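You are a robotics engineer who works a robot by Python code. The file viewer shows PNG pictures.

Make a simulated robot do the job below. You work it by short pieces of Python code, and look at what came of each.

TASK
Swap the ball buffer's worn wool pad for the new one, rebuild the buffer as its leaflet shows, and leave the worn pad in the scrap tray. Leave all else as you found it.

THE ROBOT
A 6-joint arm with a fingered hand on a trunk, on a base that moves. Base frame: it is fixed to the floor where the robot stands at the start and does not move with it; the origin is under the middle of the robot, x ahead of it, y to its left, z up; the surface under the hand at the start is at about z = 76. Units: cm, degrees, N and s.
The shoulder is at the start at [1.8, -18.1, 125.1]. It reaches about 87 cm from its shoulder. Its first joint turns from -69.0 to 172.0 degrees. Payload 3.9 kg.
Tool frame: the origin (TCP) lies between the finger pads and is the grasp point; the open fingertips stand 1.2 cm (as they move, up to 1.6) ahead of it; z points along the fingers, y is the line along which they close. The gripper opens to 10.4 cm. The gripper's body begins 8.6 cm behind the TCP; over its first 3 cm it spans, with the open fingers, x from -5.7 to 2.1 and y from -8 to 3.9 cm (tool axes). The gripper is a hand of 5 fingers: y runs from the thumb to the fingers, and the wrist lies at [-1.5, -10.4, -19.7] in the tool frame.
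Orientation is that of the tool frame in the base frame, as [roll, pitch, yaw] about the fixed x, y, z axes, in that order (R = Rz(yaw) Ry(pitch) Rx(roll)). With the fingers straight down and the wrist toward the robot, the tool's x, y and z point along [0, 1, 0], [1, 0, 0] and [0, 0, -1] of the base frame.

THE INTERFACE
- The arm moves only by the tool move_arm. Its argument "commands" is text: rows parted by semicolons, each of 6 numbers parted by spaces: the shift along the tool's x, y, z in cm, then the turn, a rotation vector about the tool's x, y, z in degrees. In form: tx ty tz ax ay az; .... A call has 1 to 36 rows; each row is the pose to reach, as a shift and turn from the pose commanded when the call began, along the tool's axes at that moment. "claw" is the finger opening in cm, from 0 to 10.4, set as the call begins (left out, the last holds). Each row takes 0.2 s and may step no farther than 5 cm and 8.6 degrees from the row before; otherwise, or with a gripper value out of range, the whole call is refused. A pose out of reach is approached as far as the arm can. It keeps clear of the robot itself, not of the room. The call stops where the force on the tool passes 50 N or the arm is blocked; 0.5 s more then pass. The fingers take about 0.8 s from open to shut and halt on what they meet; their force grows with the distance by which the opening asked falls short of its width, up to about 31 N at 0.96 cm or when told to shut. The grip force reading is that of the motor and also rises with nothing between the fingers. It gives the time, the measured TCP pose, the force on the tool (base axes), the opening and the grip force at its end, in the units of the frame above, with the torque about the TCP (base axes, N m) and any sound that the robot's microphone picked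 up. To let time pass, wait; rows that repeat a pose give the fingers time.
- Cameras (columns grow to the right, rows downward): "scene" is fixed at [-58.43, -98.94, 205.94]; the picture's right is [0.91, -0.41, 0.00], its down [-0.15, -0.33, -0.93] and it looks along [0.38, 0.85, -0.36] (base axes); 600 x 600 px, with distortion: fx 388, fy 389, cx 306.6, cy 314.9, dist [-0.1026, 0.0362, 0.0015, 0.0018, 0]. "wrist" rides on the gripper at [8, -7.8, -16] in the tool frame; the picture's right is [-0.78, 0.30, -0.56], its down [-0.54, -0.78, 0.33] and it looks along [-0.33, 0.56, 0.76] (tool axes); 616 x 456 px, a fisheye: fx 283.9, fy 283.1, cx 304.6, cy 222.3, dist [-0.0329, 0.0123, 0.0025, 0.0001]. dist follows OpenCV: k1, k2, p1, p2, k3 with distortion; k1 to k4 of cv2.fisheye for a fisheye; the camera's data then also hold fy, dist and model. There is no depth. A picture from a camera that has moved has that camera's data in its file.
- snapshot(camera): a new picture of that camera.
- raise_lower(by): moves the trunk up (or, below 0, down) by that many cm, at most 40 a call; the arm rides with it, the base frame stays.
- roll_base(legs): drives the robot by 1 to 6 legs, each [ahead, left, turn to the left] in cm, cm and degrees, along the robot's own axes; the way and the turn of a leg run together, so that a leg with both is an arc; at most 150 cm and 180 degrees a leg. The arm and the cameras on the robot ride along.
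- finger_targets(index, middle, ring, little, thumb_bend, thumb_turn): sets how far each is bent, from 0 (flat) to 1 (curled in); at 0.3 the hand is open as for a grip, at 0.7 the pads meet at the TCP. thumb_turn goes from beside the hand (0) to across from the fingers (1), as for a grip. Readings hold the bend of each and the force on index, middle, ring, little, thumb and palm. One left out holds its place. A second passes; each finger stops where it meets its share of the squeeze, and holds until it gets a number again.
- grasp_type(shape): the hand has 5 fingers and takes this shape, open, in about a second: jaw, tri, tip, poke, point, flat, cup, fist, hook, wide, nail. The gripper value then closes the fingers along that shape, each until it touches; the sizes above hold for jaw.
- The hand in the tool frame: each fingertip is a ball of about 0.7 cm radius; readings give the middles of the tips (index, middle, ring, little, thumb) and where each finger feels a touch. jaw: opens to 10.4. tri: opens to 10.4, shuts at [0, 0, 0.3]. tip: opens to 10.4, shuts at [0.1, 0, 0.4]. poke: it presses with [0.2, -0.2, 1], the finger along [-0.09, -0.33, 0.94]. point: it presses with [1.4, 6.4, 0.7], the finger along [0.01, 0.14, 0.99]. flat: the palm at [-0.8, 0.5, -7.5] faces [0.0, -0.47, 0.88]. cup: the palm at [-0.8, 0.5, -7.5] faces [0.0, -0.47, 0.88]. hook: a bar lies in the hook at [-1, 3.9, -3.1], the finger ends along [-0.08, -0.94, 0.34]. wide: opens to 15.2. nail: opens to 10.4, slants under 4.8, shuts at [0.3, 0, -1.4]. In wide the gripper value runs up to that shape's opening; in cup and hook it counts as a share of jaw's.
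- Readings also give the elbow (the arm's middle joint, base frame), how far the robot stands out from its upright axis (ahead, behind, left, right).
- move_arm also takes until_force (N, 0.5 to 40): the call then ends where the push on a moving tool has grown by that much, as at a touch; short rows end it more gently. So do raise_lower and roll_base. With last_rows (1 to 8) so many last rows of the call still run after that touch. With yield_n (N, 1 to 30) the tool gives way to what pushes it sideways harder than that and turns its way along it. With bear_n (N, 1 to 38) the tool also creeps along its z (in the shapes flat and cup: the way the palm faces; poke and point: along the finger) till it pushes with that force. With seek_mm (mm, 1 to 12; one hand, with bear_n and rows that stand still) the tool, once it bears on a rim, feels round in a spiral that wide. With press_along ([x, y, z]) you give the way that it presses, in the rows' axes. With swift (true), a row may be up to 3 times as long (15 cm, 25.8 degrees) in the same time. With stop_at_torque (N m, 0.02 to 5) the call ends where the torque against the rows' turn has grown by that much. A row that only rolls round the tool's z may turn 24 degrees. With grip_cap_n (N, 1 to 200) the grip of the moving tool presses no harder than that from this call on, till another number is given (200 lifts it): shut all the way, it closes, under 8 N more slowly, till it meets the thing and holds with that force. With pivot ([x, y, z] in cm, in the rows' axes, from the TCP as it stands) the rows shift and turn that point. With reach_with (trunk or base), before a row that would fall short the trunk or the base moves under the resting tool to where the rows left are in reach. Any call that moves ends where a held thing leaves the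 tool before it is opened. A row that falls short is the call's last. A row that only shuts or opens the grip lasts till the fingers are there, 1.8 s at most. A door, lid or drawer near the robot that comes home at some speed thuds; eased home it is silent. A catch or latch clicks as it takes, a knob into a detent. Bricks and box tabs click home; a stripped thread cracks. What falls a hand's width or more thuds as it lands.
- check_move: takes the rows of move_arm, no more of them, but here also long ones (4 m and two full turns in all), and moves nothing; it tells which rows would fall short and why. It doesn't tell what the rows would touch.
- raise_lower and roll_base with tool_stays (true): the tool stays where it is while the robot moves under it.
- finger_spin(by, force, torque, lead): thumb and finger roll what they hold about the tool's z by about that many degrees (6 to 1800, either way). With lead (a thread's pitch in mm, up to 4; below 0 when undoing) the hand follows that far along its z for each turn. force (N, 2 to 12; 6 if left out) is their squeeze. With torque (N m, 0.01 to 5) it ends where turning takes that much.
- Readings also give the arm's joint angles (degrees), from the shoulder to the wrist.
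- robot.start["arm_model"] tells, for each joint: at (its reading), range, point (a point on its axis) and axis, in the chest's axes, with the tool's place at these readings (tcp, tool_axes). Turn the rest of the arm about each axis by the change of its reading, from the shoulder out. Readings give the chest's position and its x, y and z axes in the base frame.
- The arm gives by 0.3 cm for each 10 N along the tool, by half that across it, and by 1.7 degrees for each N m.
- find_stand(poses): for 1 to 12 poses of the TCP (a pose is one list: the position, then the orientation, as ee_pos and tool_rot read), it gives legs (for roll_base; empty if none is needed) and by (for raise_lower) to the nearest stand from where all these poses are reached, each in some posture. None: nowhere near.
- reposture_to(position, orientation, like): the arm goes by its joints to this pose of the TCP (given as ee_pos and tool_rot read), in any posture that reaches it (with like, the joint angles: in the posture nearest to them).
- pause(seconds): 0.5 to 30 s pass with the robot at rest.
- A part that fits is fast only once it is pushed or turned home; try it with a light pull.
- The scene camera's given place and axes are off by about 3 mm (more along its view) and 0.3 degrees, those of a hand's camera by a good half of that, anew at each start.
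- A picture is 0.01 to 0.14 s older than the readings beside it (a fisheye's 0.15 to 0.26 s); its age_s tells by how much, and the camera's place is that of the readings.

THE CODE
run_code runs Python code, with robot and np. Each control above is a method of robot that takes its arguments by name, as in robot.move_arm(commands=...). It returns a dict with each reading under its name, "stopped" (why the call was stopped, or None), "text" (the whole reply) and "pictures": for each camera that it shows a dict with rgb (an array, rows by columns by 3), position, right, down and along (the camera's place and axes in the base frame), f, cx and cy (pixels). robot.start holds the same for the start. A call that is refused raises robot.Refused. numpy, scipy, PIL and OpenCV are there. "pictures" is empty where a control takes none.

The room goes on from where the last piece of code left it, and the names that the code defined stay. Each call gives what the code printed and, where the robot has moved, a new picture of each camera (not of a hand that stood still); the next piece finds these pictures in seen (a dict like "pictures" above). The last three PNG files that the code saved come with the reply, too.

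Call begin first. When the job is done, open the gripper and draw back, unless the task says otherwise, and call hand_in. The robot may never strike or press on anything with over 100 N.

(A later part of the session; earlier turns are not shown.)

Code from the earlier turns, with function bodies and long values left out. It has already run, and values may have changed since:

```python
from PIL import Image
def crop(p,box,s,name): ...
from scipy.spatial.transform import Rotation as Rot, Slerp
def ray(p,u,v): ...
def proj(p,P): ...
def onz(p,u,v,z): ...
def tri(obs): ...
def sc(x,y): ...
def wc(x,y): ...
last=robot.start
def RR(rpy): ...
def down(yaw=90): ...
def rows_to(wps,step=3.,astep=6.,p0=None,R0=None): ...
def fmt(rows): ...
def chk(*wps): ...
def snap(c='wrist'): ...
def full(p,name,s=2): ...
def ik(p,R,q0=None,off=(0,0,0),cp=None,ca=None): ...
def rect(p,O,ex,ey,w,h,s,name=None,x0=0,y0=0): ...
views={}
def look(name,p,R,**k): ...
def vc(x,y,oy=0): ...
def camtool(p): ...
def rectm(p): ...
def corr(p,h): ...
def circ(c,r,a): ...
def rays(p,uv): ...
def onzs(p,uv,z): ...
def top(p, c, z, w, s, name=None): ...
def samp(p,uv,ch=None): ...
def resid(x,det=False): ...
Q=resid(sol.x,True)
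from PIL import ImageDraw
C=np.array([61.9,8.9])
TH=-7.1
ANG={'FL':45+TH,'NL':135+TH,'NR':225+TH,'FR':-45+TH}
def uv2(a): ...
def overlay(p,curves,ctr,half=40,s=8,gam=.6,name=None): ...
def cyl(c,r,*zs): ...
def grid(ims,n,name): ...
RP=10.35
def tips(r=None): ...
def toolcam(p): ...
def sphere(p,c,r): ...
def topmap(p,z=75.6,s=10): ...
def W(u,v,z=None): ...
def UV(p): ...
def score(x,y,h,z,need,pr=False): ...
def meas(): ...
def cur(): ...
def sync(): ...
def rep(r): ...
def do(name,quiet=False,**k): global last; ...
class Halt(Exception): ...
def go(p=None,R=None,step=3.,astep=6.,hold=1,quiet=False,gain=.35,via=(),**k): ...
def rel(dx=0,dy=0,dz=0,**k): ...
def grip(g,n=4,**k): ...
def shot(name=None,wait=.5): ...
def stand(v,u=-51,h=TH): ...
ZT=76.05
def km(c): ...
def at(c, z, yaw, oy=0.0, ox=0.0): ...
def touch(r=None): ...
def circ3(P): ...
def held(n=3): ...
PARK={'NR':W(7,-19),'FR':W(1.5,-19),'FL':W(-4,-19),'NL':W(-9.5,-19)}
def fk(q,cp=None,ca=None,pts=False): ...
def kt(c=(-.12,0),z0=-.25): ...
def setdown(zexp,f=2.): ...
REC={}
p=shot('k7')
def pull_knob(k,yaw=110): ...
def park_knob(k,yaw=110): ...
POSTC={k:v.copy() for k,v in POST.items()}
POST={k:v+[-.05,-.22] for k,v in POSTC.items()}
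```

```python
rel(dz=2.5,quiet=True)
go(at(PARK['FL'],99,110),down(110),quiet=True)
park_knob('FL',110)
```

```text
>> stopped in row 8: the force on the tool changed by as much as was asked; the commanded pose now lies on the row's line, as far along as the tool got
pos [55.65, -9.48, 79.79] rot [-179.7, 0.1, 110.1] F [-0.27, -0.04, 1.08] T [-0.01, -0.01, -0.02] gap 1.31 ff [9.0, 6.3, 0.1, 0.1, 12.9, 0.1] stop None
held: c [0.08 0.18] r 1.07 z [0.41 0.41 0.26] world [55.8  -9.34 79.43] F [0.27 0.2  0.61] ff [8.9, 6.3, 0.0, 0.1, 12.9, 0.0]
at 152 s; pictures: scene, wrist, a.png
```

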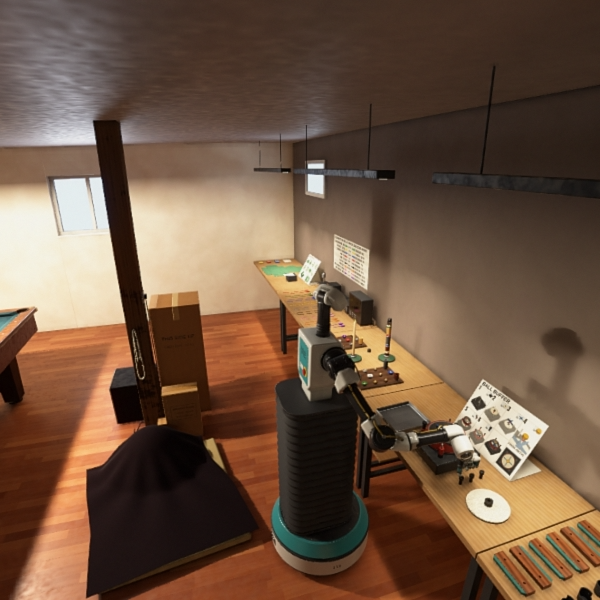

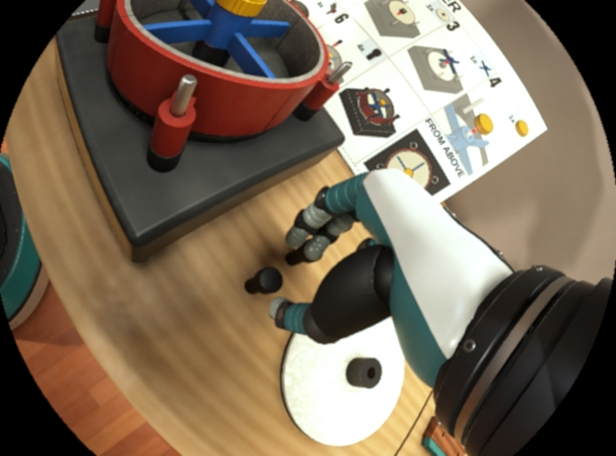

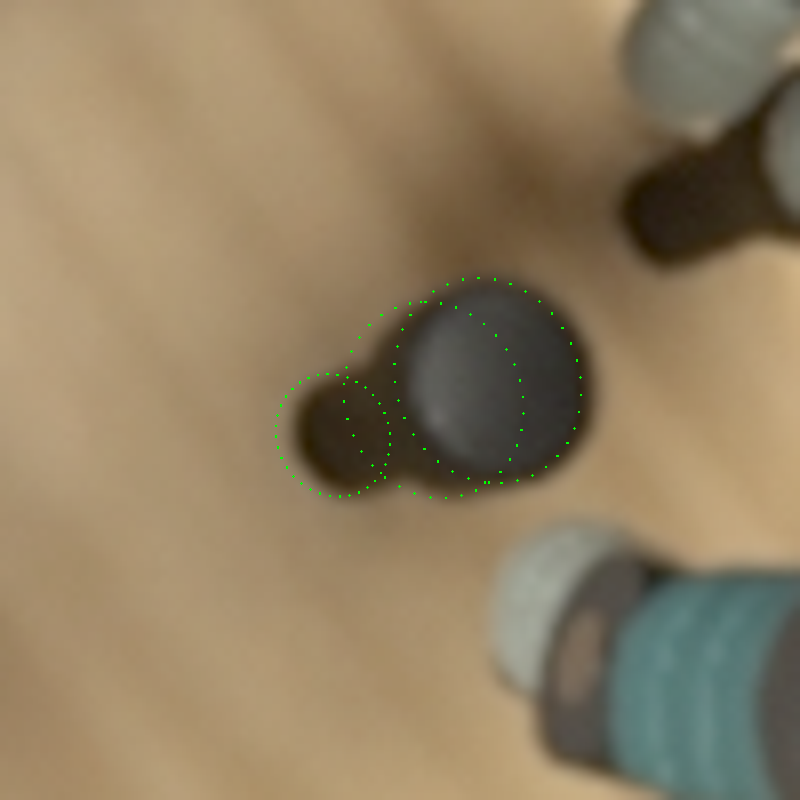

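```python
assert 'park' in REC['kFL']
pull_knob('NL',115)
```

```text
pos [55.39, 16.83, 91.69] rot [179.9, -0.2, 115.2] F [-0.1, 0.1, -0.4] T [0.0, -0.01, -0.02] gap 3.98 ff [0.1, 0.0, 0.1, 0.0, 0.0, 0.0] stop None
pos [55.41, 16.68, 91.93] rot [179.9, -0.2, 115.2] F [0.56, 0.25, 0.55] T [0.06, -0.01, -0.02] gap 0.9 ff [8.4, 4.5, 0.0, 0.0, 13.1, 0.0] stop None
held: c [0.25 0.05] r 1.11 z [0.51 0.48 0.36] world [55.36 16.93 91.48] F [ 0.49 -0.12  0.64] ff [9.3, 5.5, 0.0, 0.1, 14.0, 0.0]
pos [55.53, 16.79, 92.69] rot [179.9, -0.2, 115.3] F [-0.6, -0.5, 0.5] T [0.04, 0.02, 0.0] gap 0.89 ff [10.0, 5.1, 0.1, 0.0, 14.8, 0.1] stop None
   >> heard: pop
held: c [0.35 0.03] r 1.10 z [0.49 0.52 0.38] world [55.41 17.12 92.23] F [-0.27  0.22  0.02] ff [10.0, 5.1, 0.0, 0.0, 14.7, 0.0]
pos [55.31, 16.75, 96.92] rot [179.9, -0.2, 115.2] F [0.5, 0.4, 0.2] T [-0.03, 0.01, 0.0] gap 0.96 ff [10.0, 4.8, 0.0, 0.0, 15.2, 0.0] stop None
held: c [0.33 0.02] r 1.10 z [0.52 0.47 0.47] world [55.19 17.06 96.43] F [-0.08  0.23 -0.35] ff [10.0, 4.8, 0.0, 0.0, 15.2, 0.0]
post NL [55.32 17.04] [55.49 16.85]
at 167 s; pictures: scene, wrist
```

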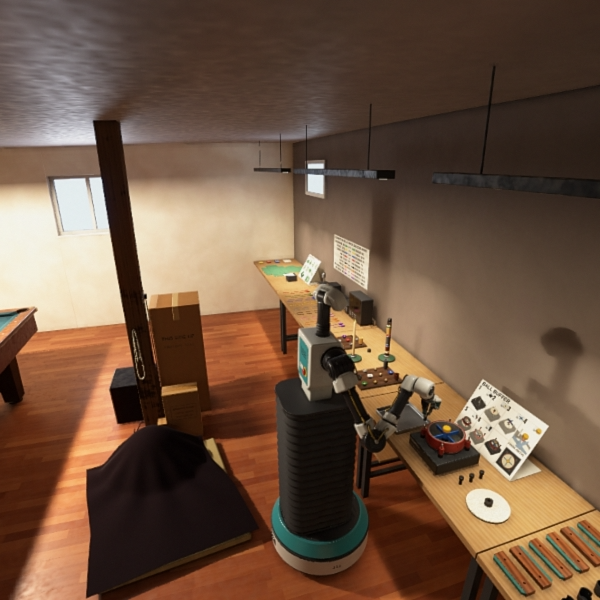

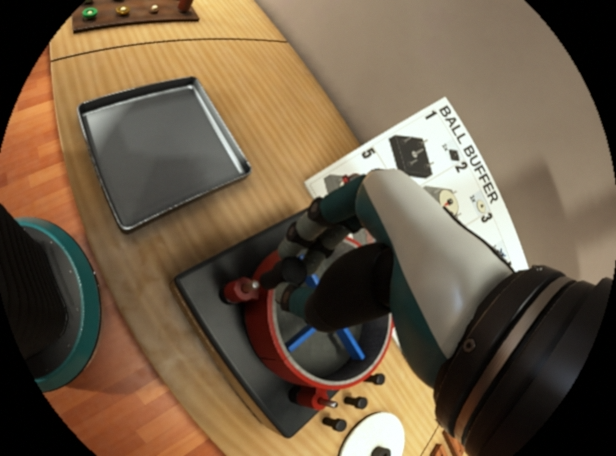

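```python
rel(dz=2.5,quiet=True)
go(at(PARK['NL'],99,110),down(110),quiet=True)
park_knob('NL',110)
C=np.array([61.77,8.74]);TH=-7.2;RP=10.45
ANG={'FL':45+TH,'NL':135+TH,'NR':225+TH,'FR':-45+TH}
POST={k:C+RP*uv2(a) for k,a in ANG.items()};print(POST)
p=views['pkFL']
def pm(c,zt=90.7): return cyl(c,.4,zt-.15,88.1)+cyl(c,1.15,88.1,84.8)
overlay(p,pm(POST['NR']),np.r_[POST['NR'],87.5],60,8,name='b.png');
```

```text
>> out of reach, approached as far as the arm can: row 4 (row 4: the arm can't take that pose from this posture; short by 0.8 cm and 0.0 degrees)
Traceback (most recent call last):
  File "code36", line 3, in <module>
    go(at(PARK['NL'],99,110),down(110),quiet=True)
    ~~^^^^^^^^^^^^^^^^^^^^^^^^^^^^^^^^^^^^^^^^^^^^
  File "code22", line 32, in go
    if 'out of reach' in r['text'] or (r['stopped'] and not('until_force' in k or 'bear_n' in k)): raise Halt(r['stopped'] or 'reach')
                                                                                                   ^^^^^^^^^^^^^^^^^^^^^^^^^^^^^^^^^^^
Halt: reach
at 169 s; pictures: scene, wrist
```

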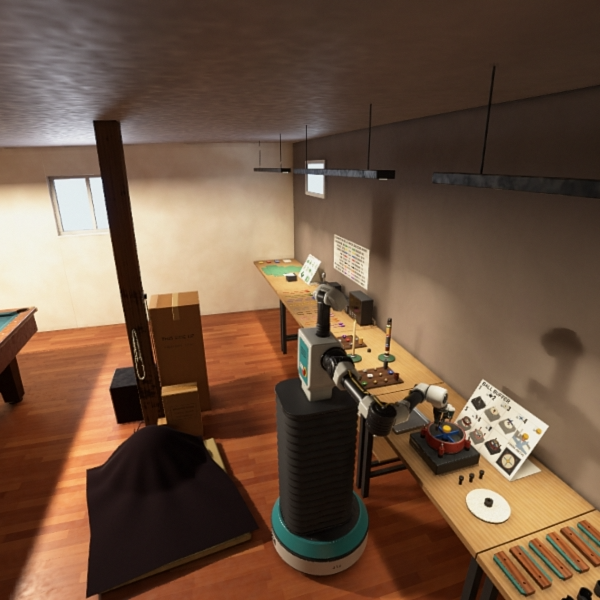

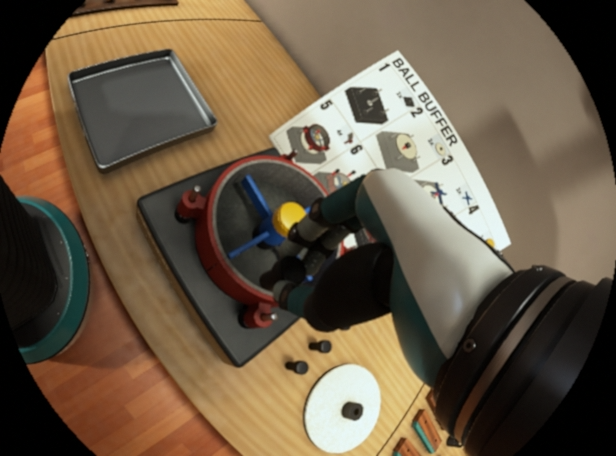

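```python
print(last['text'])
def path(p1,R1,n=8,off=(0,0,0),q=None,p0=None,R0=None,pr=True):
    if p0 is None: p0,R0=cur()
    dr=(R0.inv()*R1).as_rotvec();out=[]
    for i in range(n+1):
        q,e=ik(p0+(np.array(p1)-p0)*i/n,R0*Rot.from_rotvec(dr*i/n),q0=q,off=off);out.append((q,e))
        if pr: print(q.round(),round(e,2))
    return out
path(at(PARK['NL'],98,110),down(110));print()
path(at(PARK['NL'],98,110),down(110),off=(0,0,8));
```

```text
t: 169.4
ee_pos: [53.18, 6.2, 99.3]
tool_rot: [-179.9, -0.3, 112.9]
ft_force: [0.4, 0.1, -0.4]
ft_torque: [0.0, 0.01, -0.02]
finger_gap: 0.96
finger_force: 13.5
shape: tri
bend: [0.63, 0.67, 1.0, 1.0, 0.65, 1.0]
finger forces: [10.8, 5.5, 0.0, 0.0, 14.6, 0.0]
fingertips: [[0.99, 1.34, 0.5], [-0.96, 1.17, 0.38], [-2.45, -0.46, -6.49], [-3.71, -0.58, -7.0], [0.2, -1.41, 0.37]]
touch: [[0.78, 0.99, 0.55], [-0.53, 0.8, 0.56], -, -, [0.23, -0.99, 0.31]]
joint angles: [-6.4, 84.6, 0.0, 123.5, 78.5, -49.6, 4.3]
elbow: [13.09, -4.41, 121.44]
out of reach, approached as far as the arm can: row 4 (row 4: the arm can't take that pose from this posture; short by 0.8 cm and 0.0 degrees)
joints allow a turn about the tool's z of: [0.0, -60.0]
trunk travel left (down, up): [-35.5, 10.3]
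robot x, y, heading: [15.45, 47.34, -6.9]
stands out: [48.1, 32.6, 28.4, 58.6]
chest position: [12.94, 47.16, 125.13]
chest axes: [[0.9919, -0.1238, -0.0299], [0.124, 0.9923, 0.0037], [0.0292, -0.0074, 0.9995]]
[ -9.  87.   0. 122.  80. -46.   4.] 0.09
[ -9.  88.   0. 119.  84. -45.  -0.] 0.62
[ -9.  90.   0. 116.  88. -45.  -5.] 1.06
[ -9.  91.   0. 112.  93. -44.  -9.] 1.4
[-10.  92.   0. 109.  97. -44. -14.] 1.63
[-11.  93.   0. 105. 102. -43. -20.] 1.76
[-11.  94.   0. 101. 107. -43. -25.] 1.77
[-12.  95.   0.  97. 112. -43. -31.] 1.69
[-13.  96.   0.  93. 117. -43. -36.] 1.5

[ -3.  60.   0. 117.  65. -62.  -7.] 0.0
[ -6.  65.   0. 115.  69. -57.  -8.] 0.0
[ -8.  70.   0. 113.  74. -52. -10.] 0.0
[-11.  74.   0. 111.  78. -48. -12.] 0.0
[-13.  77.   0. 108.  83. -44. -16.] 0.0
[-14.  80.   0. 105.  88. -42. -20.] 0.0
[-14.  81.   0. 101.  93. -41. -24.] 0.0
[-13.  81.   0.  98.  96. -42. -29.] 0.0
[-11.  80.   0.  94.  98. -45. -33.] 0.0
at 169 s; pictures: none, as the robot has not moved
```

```python
do('raise_lower',by=7,tool_stays=True);print(last['joint angles'],last['chest position'])
path(at(PARK['NL'],97,100),down(100),n=4);print()
path(at(PARK['NL'],79.7,100),down(100),p0=at(PARK['NL'],97,100),R0=down(100),n=4);
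chk((at(PARK['NL'],97,100),down(100)),(at(PARK['NL'],79.7,100),down(100)));
```

```text
pos [53.2, 6.14, 99.19] rot [-179.9, -0.3, 112.9] F [-0.2, -0.6, -0.4] T [0.0, 0.01, 0.03] gap 1.03 ff [10.5, 6.6, 0.1, 0.0, 14.6, 0.0] stop None
[-0.9, 57.5, 0.0, 117.5, 64.3, -66.9, -6.9] [12.3, 47.04, 131.96]
[ -2.  59.   0. 117.  65. -65.  -7.] 0.0
[ -7.  68.   0. 113.  70. -55.  -6.] 0.0
[-13.  76.   0. 109.  77. -45.  -7.] 0.0
[-19.  83.   0. 104.  84. -36.  -9.] 0.0
[-21.  85.   0.  99.  91. -34. -14.] 0.0

[-21.  85.   0.  99.  91. -34. -14.] 0.0
[-10.  68.   0.  94.  78. -46. -19.] 0.0
[ -5.  58.   0.  88.  73. -49. -25.] 0.0
[ -1.  51.   0.  81.  70. -50. -32.] 0.0
[  3.  45.   0.  72.  69. -50. -40.] 0.0
every row is in reach
fingertips at the last pose, as now bent (base frame): [[51.5, -7.6, 79.3], [51.6, -9.5, 79.4], [50.3, -11.3, 86.3], [50.3, -12.5, 86.9], [48.8, -9.1, 79.5]]
at 171 s; pictures: scene, wrist
```

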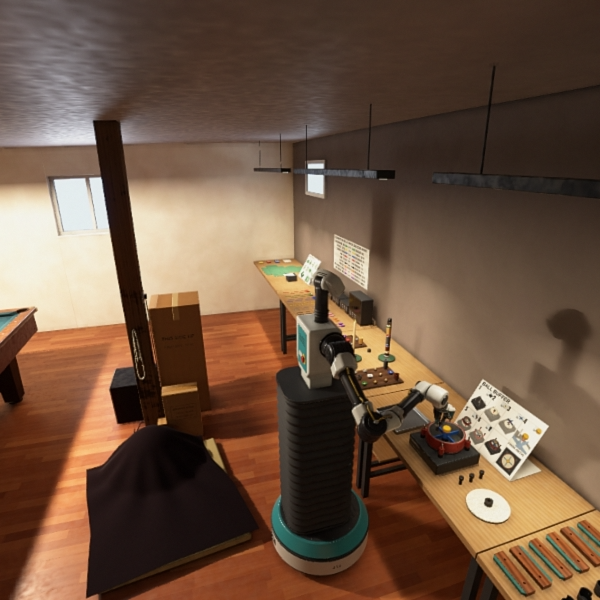

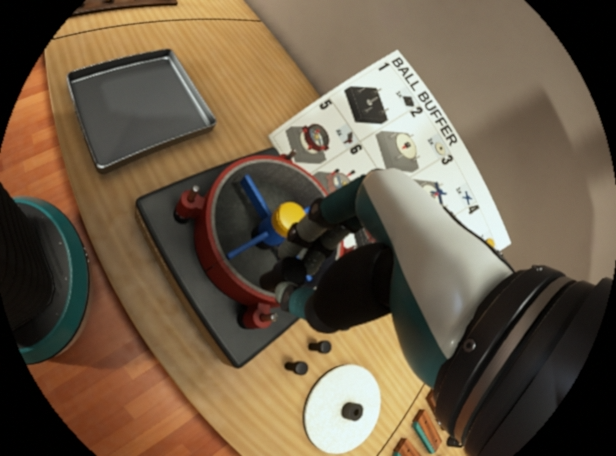

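```python
go(at(PARK['NL'],97,100),down(100),step=2,quiet=True)
go(at(PARK['NL'],82,100),down(100),step=2)
c,w=held(2)
p=shot('k5');overlay(toolcam(p),kt(c),(283,275),35,12,name='a.png');
```

```text
pos [50.13, -8.9, 82.05] rot [179.9, 0.3, 99.9] F [0.3, -0.1, -0.5] T [0.0, -0.02, -0.02] gap 0.96 ff [10.4, 5.5, 0.0, 0.0, 13.9, 0.0] stop None
held: c [0.29 0.02] r 1.07 z [0.51 0.43 0.31] world [50.12 -8.61 81.66] F [-0.04  0.19 -0.26] ff [10.3, 6.0, 0.1, 0.1, 13.6, 0.0]
at 178 s; pictures: scene, wrist, a.png
```

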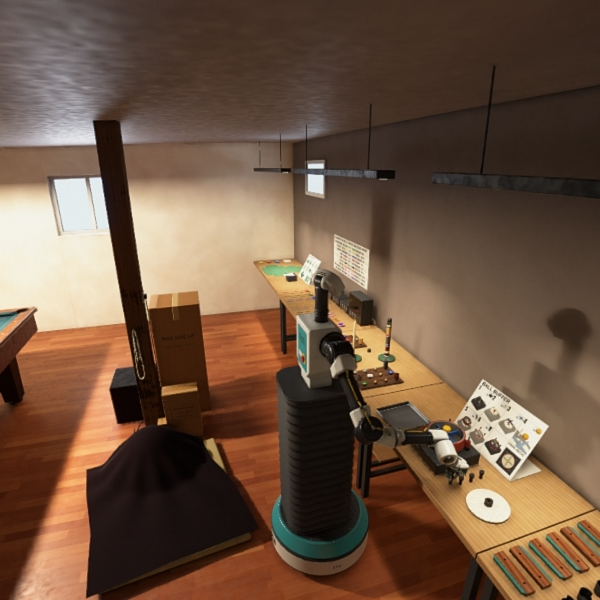

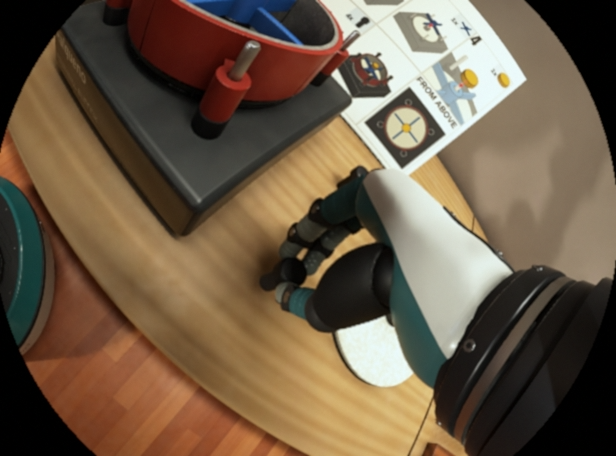

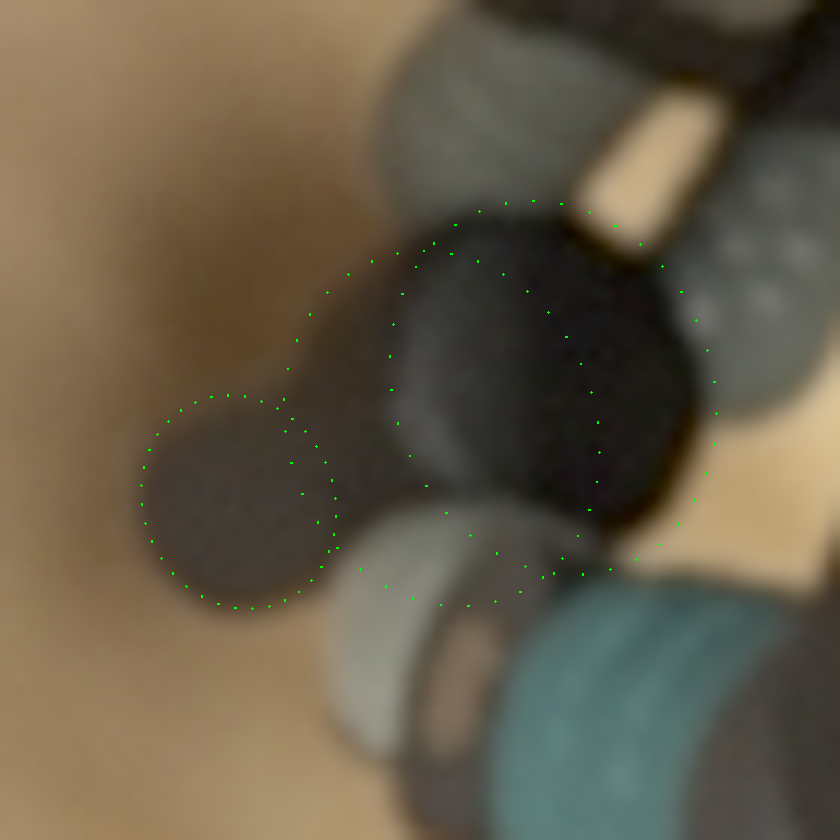

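```python
k='NL'
setdown(79.8);assert abs(last['ee_pos'][2]-79.8)<.35
c,w=held(2);REC['k'+k].update(park=w[:2],tcp=meas()[0])
grip(0,n=2,grip_cap_n=3,quiet=True);grip(3.6,n=3,quiet=True)
rel(dz=4,step=1,quiet=True)
p=shot('pk'+k)
C=np.array([61.77,8.74]);TH=-7.2;RP=10.45
ANG={'FL':45+TH,'NL':135+TH,'NR':225+TH,'FR':-45+TH}
POST={k:C+RP*uv2(a) for k,a in ANG.items()};print(POST)
def pm(c,zt=90.7): return cyl(c,.4,zt-.15,88.1)+cyl(c,1.15,88.1,84.8)
def wm(k): return [circ(np.r_[C,z],r,ANG[k]+np.arange(-45,46,3)) for r,z in [(8.85,89.95),(7.9,89.95),(8.85,84.8)]]
grid([overlay(views[v],pm(POST['NR'])+wm('NR'),np.r_[POST['NR'],87.5],70,5.5) for v in ('pkFL','pkNL')],2,'b.png');
```

```text
>> stopped in row 8: the force on the tool changed by as much as was asked; the commanded pose now lies on the row's line, as far along as the tool got
pos [50.14, -8.93, 80.03] rot [179.9, 0.3, 99.9] F [0.41, 0.13, 0.12] T [-0.01, 0.0, 0.0] gap 0.98 ff [12.5, 6.2, 0.0, 0.0, 14.9, 0.1] stop None
held: c [0.15 0.03] r 1.09 z [0.52 0.57 0.38] world [50.15 -8.77 79.54] F [-0.01  0.15 -0.12] ff [9.7, 4.8, 0.0, 0.1, 14.2, 0.0]
{'FL': array([70.03, 15.14]), 'NL': array([55.37, 17.  ]), 'NR': array([53.51,  2.34]), 'FR': array([68.17,  0.48])}
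at 187 s; pictures: scene, wrist, b.png
```

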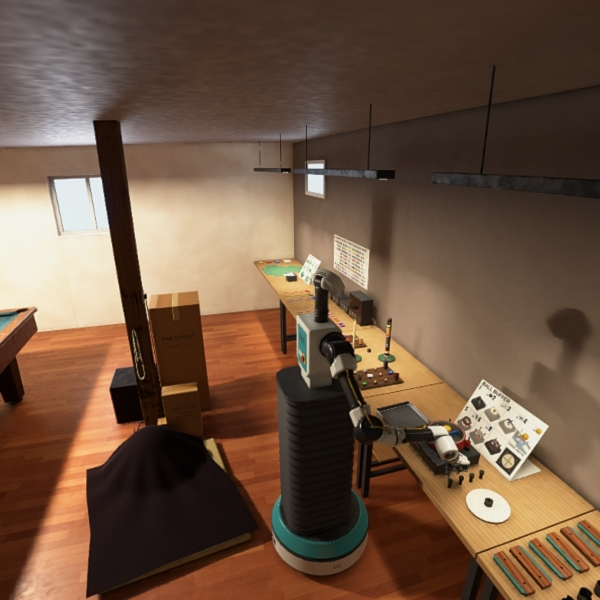

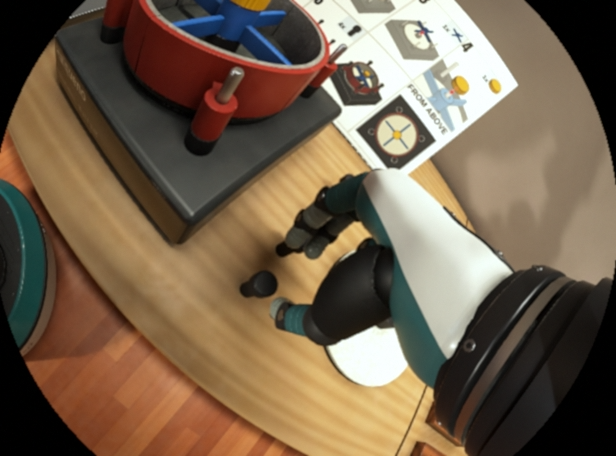

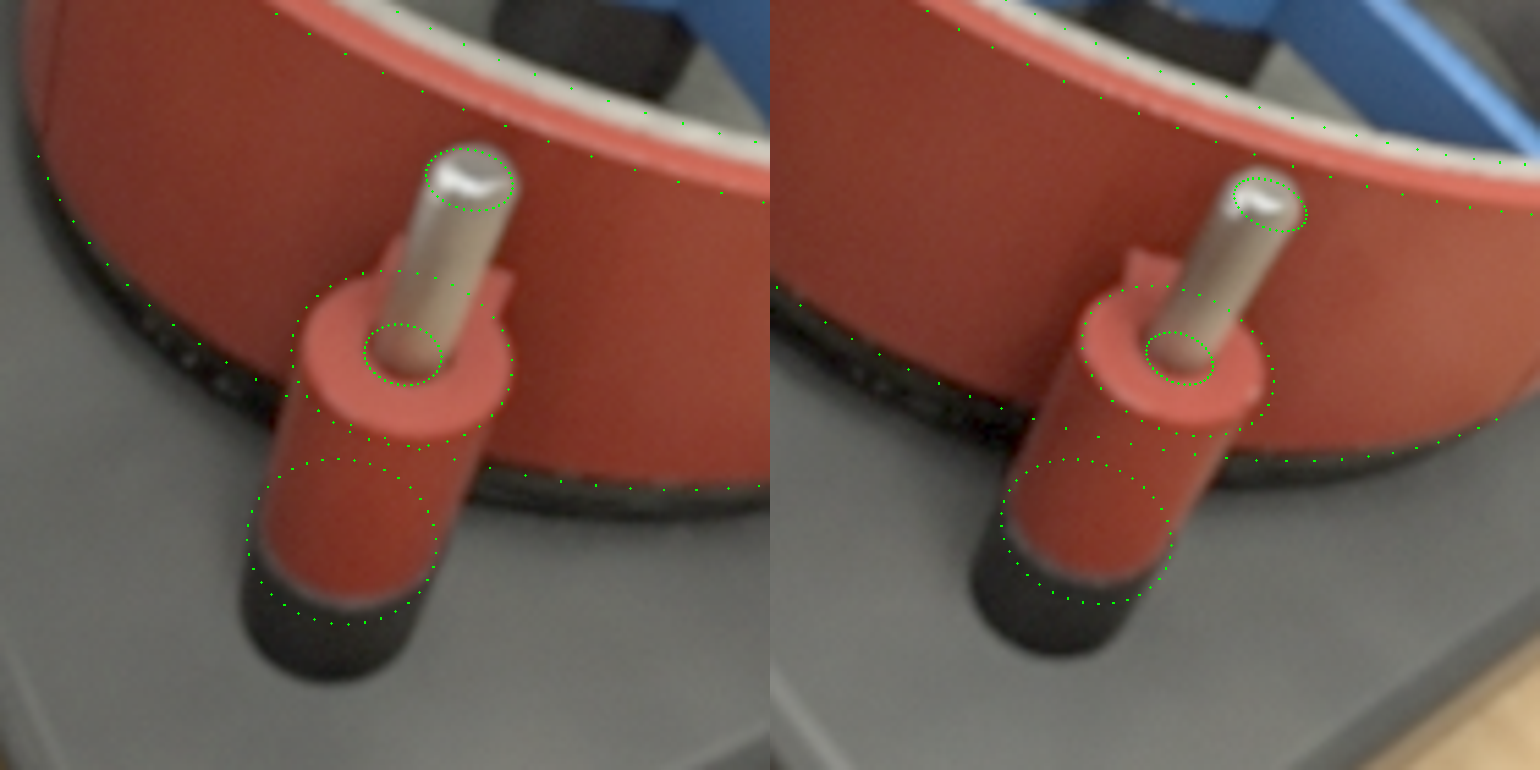

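```python
rel(dz=14,quiet=True)
def wall_pose(k,z):
    yaw={'FL':127.8,'NR':127.8,'NL':37.8,'FR':37.8}[k];oy=.9 if k[0]=='F' else -.75
    return at(POST[k],z,yaw,oy),down(yaw)
for k in POST:
    for z in (87.6,98): print(k,z,*ik(*wall_pose(k,z),q0=[30,10,0,70,10,-65,0]))
go(np.r_[C+[0,-8],98],down(110),step=2,quiet=True)
go(*wall_pose('FL',96),claw=5.4)
p=shot('w1')
O=W(42,70,ZT);im=rect(p,O,-np.r_[uv2(TH+90),0],-np.r_[uv2(TH),0],70,65,14)
im=Image.fromarray(im);d=ImageDraw.Draw(im)
for u in range(-20,45,10): d.line((0,(42-u)*14,980,(42-u)*14),fill=(0,255,255));d.text((2,(42-u)*14),str(u))
for v in range(0,70,10): d.line(((70-v)*14,0,(70-v)*14,910),fill=(0,255,255));d.text(((70-v)*14+2,2),str(v))
im.save('a.png')
for a in [[(Q['v4'],*vc(178,240,56)),(Q['v5'],*vc(301,212,56)),(Q['v7'],*vc(299,232)),(Q['v2'],*vc(42,433))],[(Q['v4'],*vc(503,177,56)),(Q['v5'],*vc(620,311,56)),(Q['v2'],*vc(299,213)),(Q['v1'],*vc(170,300))]]:
    X,e=tri(a);print(UV(X),X[2],e)
```

```text
FL 87.6 [ 33.29  12.73   0.    68.39  38.85 -77.51 -49.85] 1.0403143798757327e-11
FL 98 [ 36.48  14.76   0.    82.09  39.69 -91.34 -40.16] 3.186311265367265e-14
NL 87.6 [  4.56  -8.73   0.   100.73 -34.13 -77.48  42.82] 2.8858631516341373e-14
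NL 98 [ 12.52 -10.91   0.   112.37 -35.83 -93.89  32.22] 1.0389132032467543e-12
NR 87.6 [  7.26  42.12   0.    90.83  68.5  -71.34 -47.01] 9.758084231008896e-13
NR 98 [  7.7   54.77   0.   102.98  77.33 -73.84 -34.25] 3.0313546286031654e-14
FR 87.6 [ 29.67  10.66   0.    64.51 -15.96 -66.66  44.84] 3.9001978127315046e-14
FR 98 [ 33.6   12.29   0.    78.18 -13.13 -83.32  39.04] 2.652158790332643e-14
pos [69.3, 14.63, 96.06] rot [179.9, 0.0, 127.9] F [0.6, 0.2, 0.0] T [-0.01, -0.03, -0.01] gap 5.3 ff [0.0, 0.0, 0.0, 0.0, 0.0, 0.1] stop None
[-13.85  20.79] 77.79839469853343 [array([-1. , -1.2]), array([0.3, 0.9]), array([1. , 0.5]), array([-0.7,  0.3])]
[ 7.22 21.22] 78.67924744306302 [array([-0.7,  0.4]), array([ 0.5, -0.4]), array([ 0.3, -0.3]), array([0.1, 0.2])]
at 194 s; pictures: scene, wrist, a.png
```

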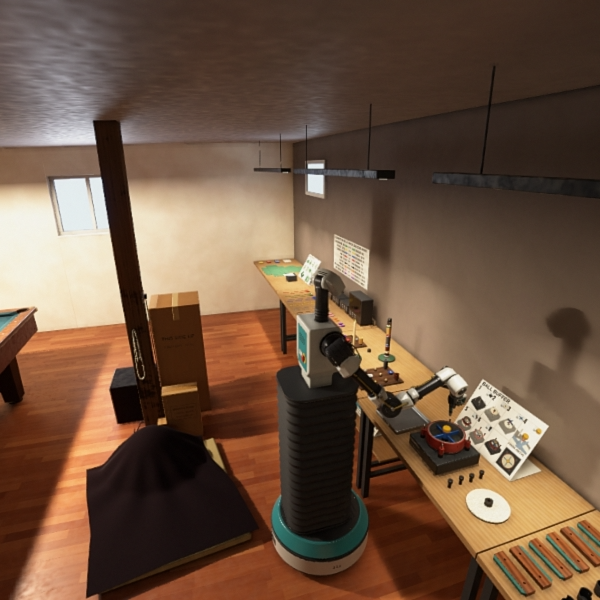

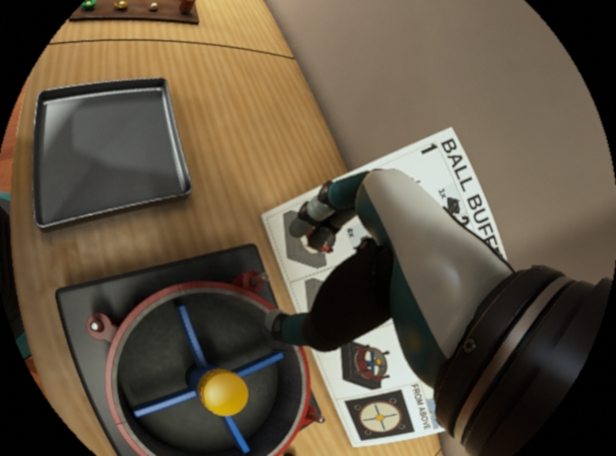

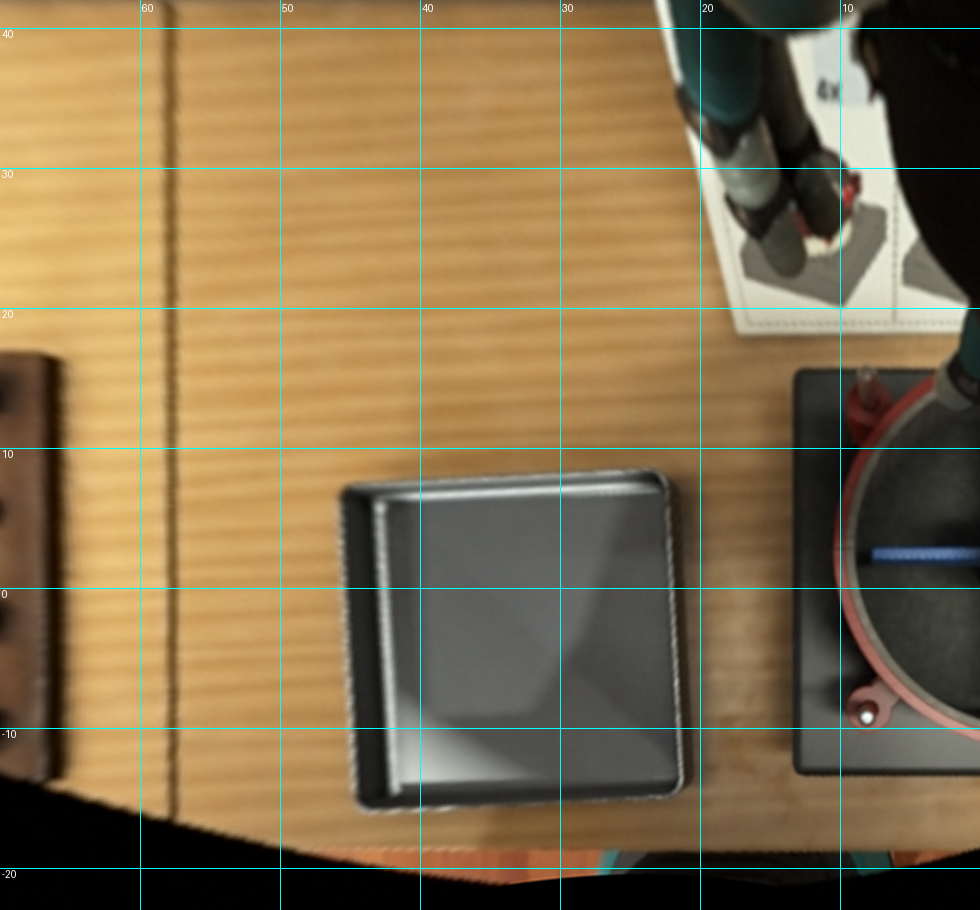

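```python
r=go(*wall_pose('FL',87.6),step=.7,until_force=4)
assert not r['stopped']
p=shot('w2');crop(p,(180,170,400,380),4,'a.png')
grip(0,n=6,grip_cap_n=14)
r=do('pause',seconds=.5);print(touch(),r['fingertips'])
p=shot('w3');crop(p,(180,170,400,380),4,'b.png')
```

```text
pos [69.23, 14.67, 87.5] rot [179.9, -0.1, 127.8] F [-0.1, -0.5, 0.1] T [0.01, 0.02, -0.01] gap 5.3 ff [0.0, 0.0, 0.1, 0.0, 0.0, 0.0] stop None
pos [69.55, 14.66, 87.49] rot [179.8, 0.0, 127.8] F [1.32, 1.14, -0.08] T [0.04, -0.03, 0.0] gap 2.52 ff [7.4, 7.4, 0.0, 0.1, 12.6, 0.0] stop None
pos [69.55, 14.65, 87.48] rot [179.8, 0.0, 127.8] F [2.37, 1.5, -0.02] T [0.04, -0.07, 0.0] gap 2.57 ff [7.7, 7.7, 0.0, 0.1, 12.9, 0.0] stop None
[[0.79, 1.62, 0.38], [-0.69, 1.65, 0.51], None, None, [0.03, -1.59, 0.28]] [[0.98, 2.02, 0.41], [-0.92, 1.95, 0.38], [-2.55, -0.49, -6.5], [-3.72, -0.63, -6.95], [-0.01, -2.06, 0.19]]
at 202 s; pictures: scene, wrist, a.png, b.png
```

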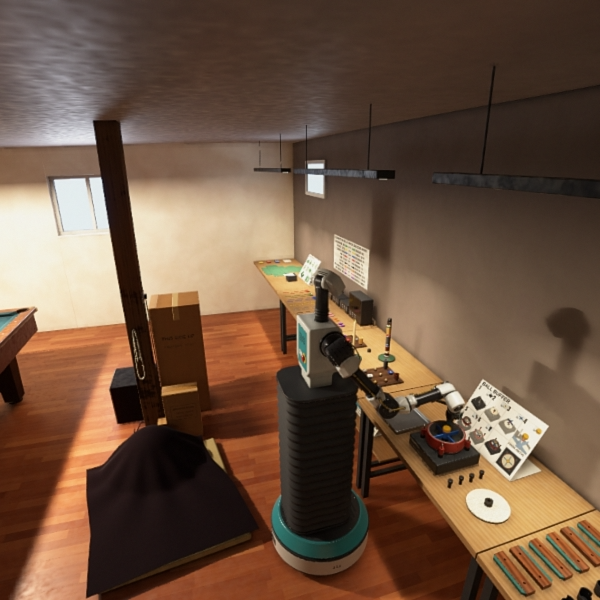

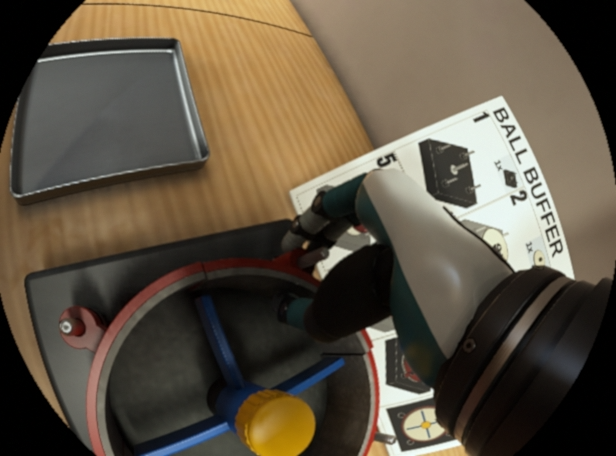

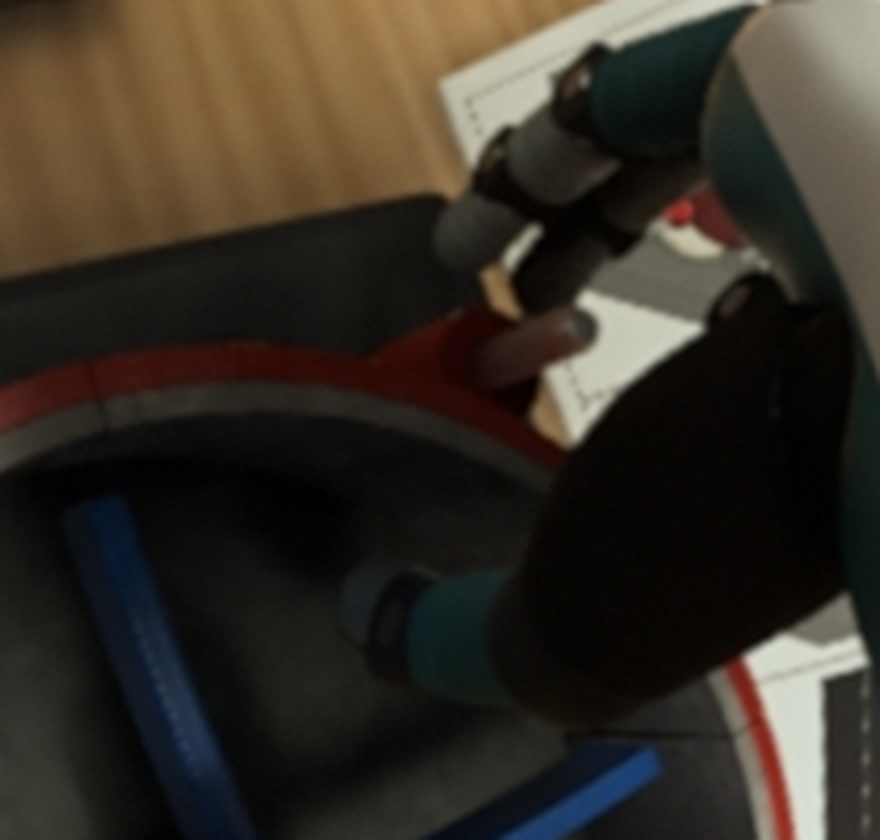

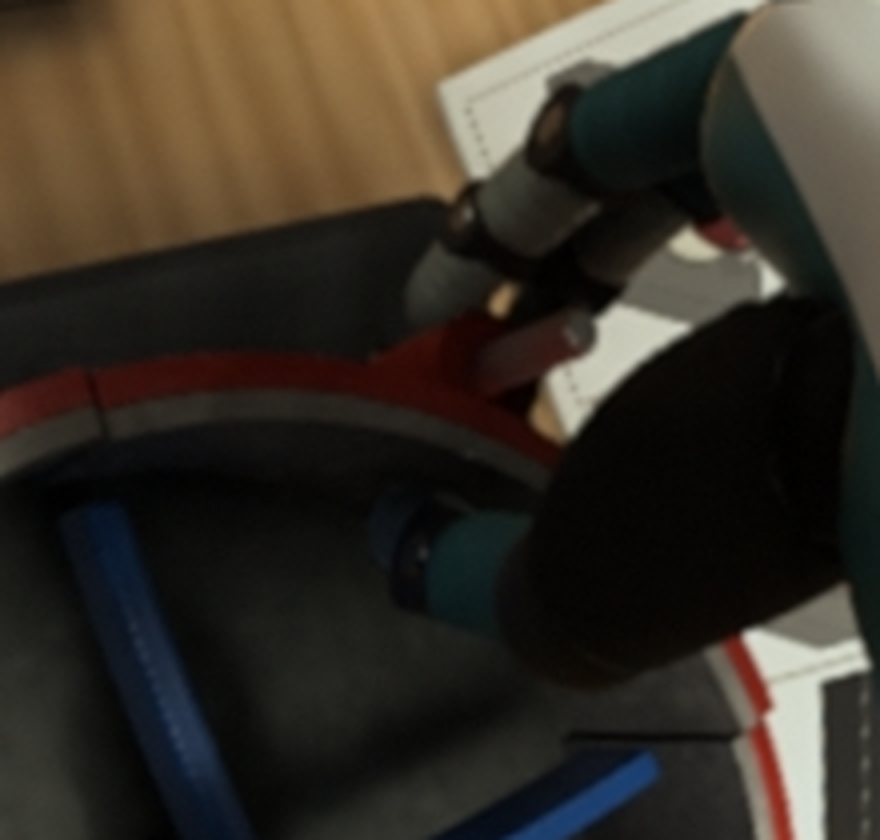

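```python
def force(s=1.):
    r=do('pause',seconds=s,quiet=True);return np.array(r['mean force'])
def relax(n=4,k=.03,tol=.7):
    for i in range(n):
        F=force()
        if np.hypot(*F[:2])<tol:break
        d=np.clip(F[:2]*k,-.15,.15);rel(d[0],d[1],0,quiet=True,gain=.2)
    print('relaxed',i,F);return F
relax()
REC['wFL']=dict(tcp=cur()[0],touch=touch())
r=rel(dz=1.5,step=.3,until_force=5);print(force(),touch())
p=shot('w4');crop(p,(130,170,420,420),3.5,'a.png')
```

```text
relaxed 3 [ 1.82 -1.2   0.07]
pos [69.39, 14.78, 89.1] rot [179.9, 0.0, 127.7] F [2.8, 0.9, -2.1] T [0.0, -0.02, 0.01] gap 2.63 ff [8.8, 7.6, 0.0, 0.0, 12.5, 0.0] stop None
[ 2.24  1.45 -1.45] [[0.62, 1.56, 0.35], [-0.7, 1.5, 0.38], None, None, [0.06, -1.71, 0.32]]
at 212 s; pictures: scene, wrist, a.png
```

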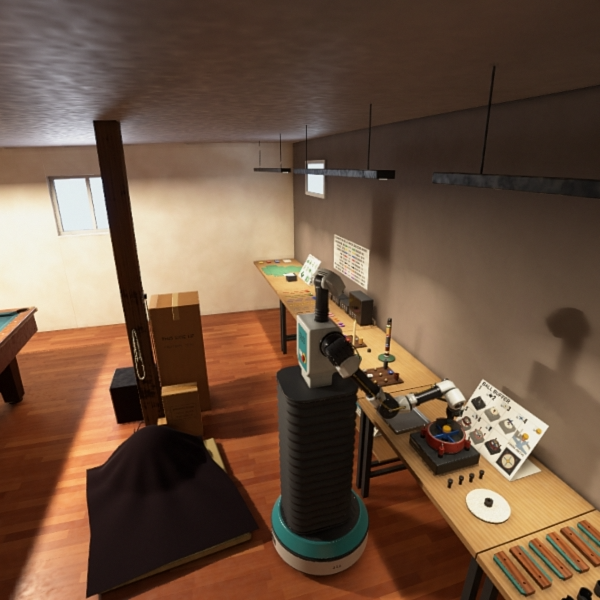

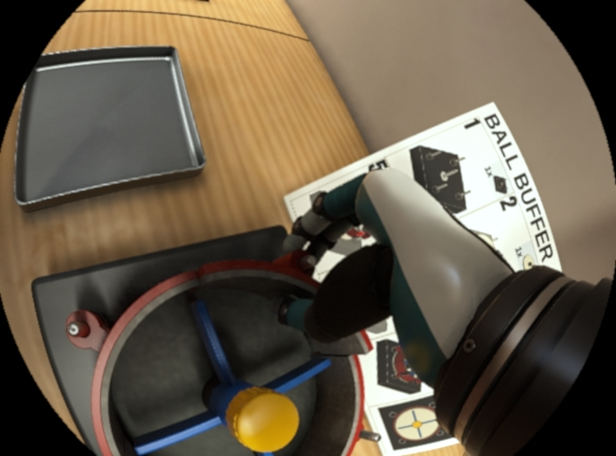

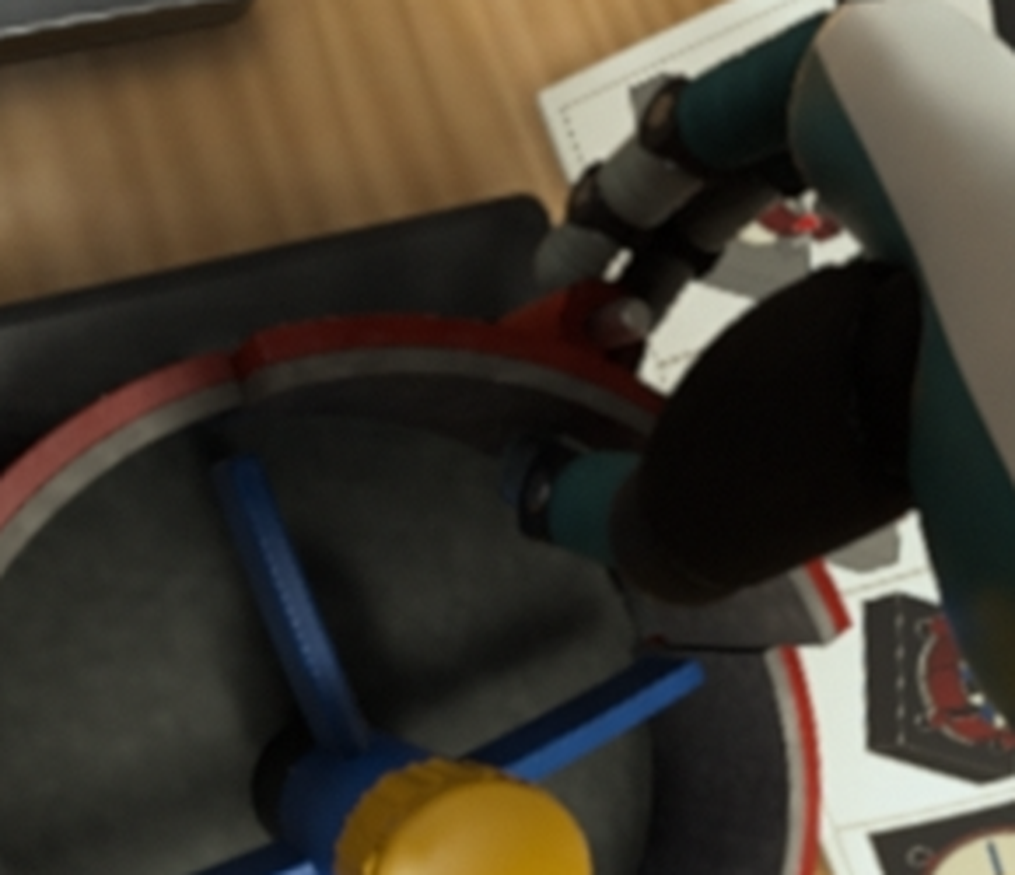

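```python
r=rel(dz=5.3,step=.4,until_force=5);print(force(),touch())
assert not r['stopped']
r=rel(dz=3,step=1);print(force(),touch())
p=shot('w5');tc=toolcam(p)
def wall_t(ly,lx=0,sg=1,zt=-2.45,th=0):
    # model of a wall in the tool frame; sg=+1: lug toward the fingers
    a0=(90 if sg>0 else -90)+th;c=np.array([lx,ly])-RP*uv2(a0)
    o=[circ(np.r_[c,z],r,a0+np.arange(-45,45.1,2.5)) for r,z in [(8.85,zt),(7.9,zt),(7.9 if sg>0 else 8.85,zt+5)]]
    return o+cyl((lx,ly),1.08,zt+1.85)+cyl((lx,ly),.47,zt+1.85)
overlay(tc,wall_t(.7),(290,300),110,4.5,name='a.png');
```

```text
pos [69.43, 14.59, 94.34] rot [179.8, 0.0, 127.9] F [0.0, 0.8, -0.6] T [-0.01, -0.01, -0.01] gap 2.51 ff [7.9, 6.4, 0.0, 0.0, 13.1, 0.0] stop None
[ 0.04  0.09 -0.58] [[0.68, 1.38, 0.37], [-0.71, 1.38, 0.41], None, None, [-0.03, -1.8, 0.33]]
pos [69.27, 14.75, 97.33] rot [179.8, 0.0, 127.9] F [0.5, -0.4, -0.6] T [0.01, 0.0, -0.02] gap 2.49 ff [7.1, 6.7, 0.0, 0.0, 13.1, 0.1] stop None
[-0.05 -0.23 -0.86] [[0.67, 1.37, 0.41], [-0.74, 1.36, 0.37], None, None, [0.0, -1.74, 0.24]]
at 219 s; pictures: scene, wrist, a.png
```

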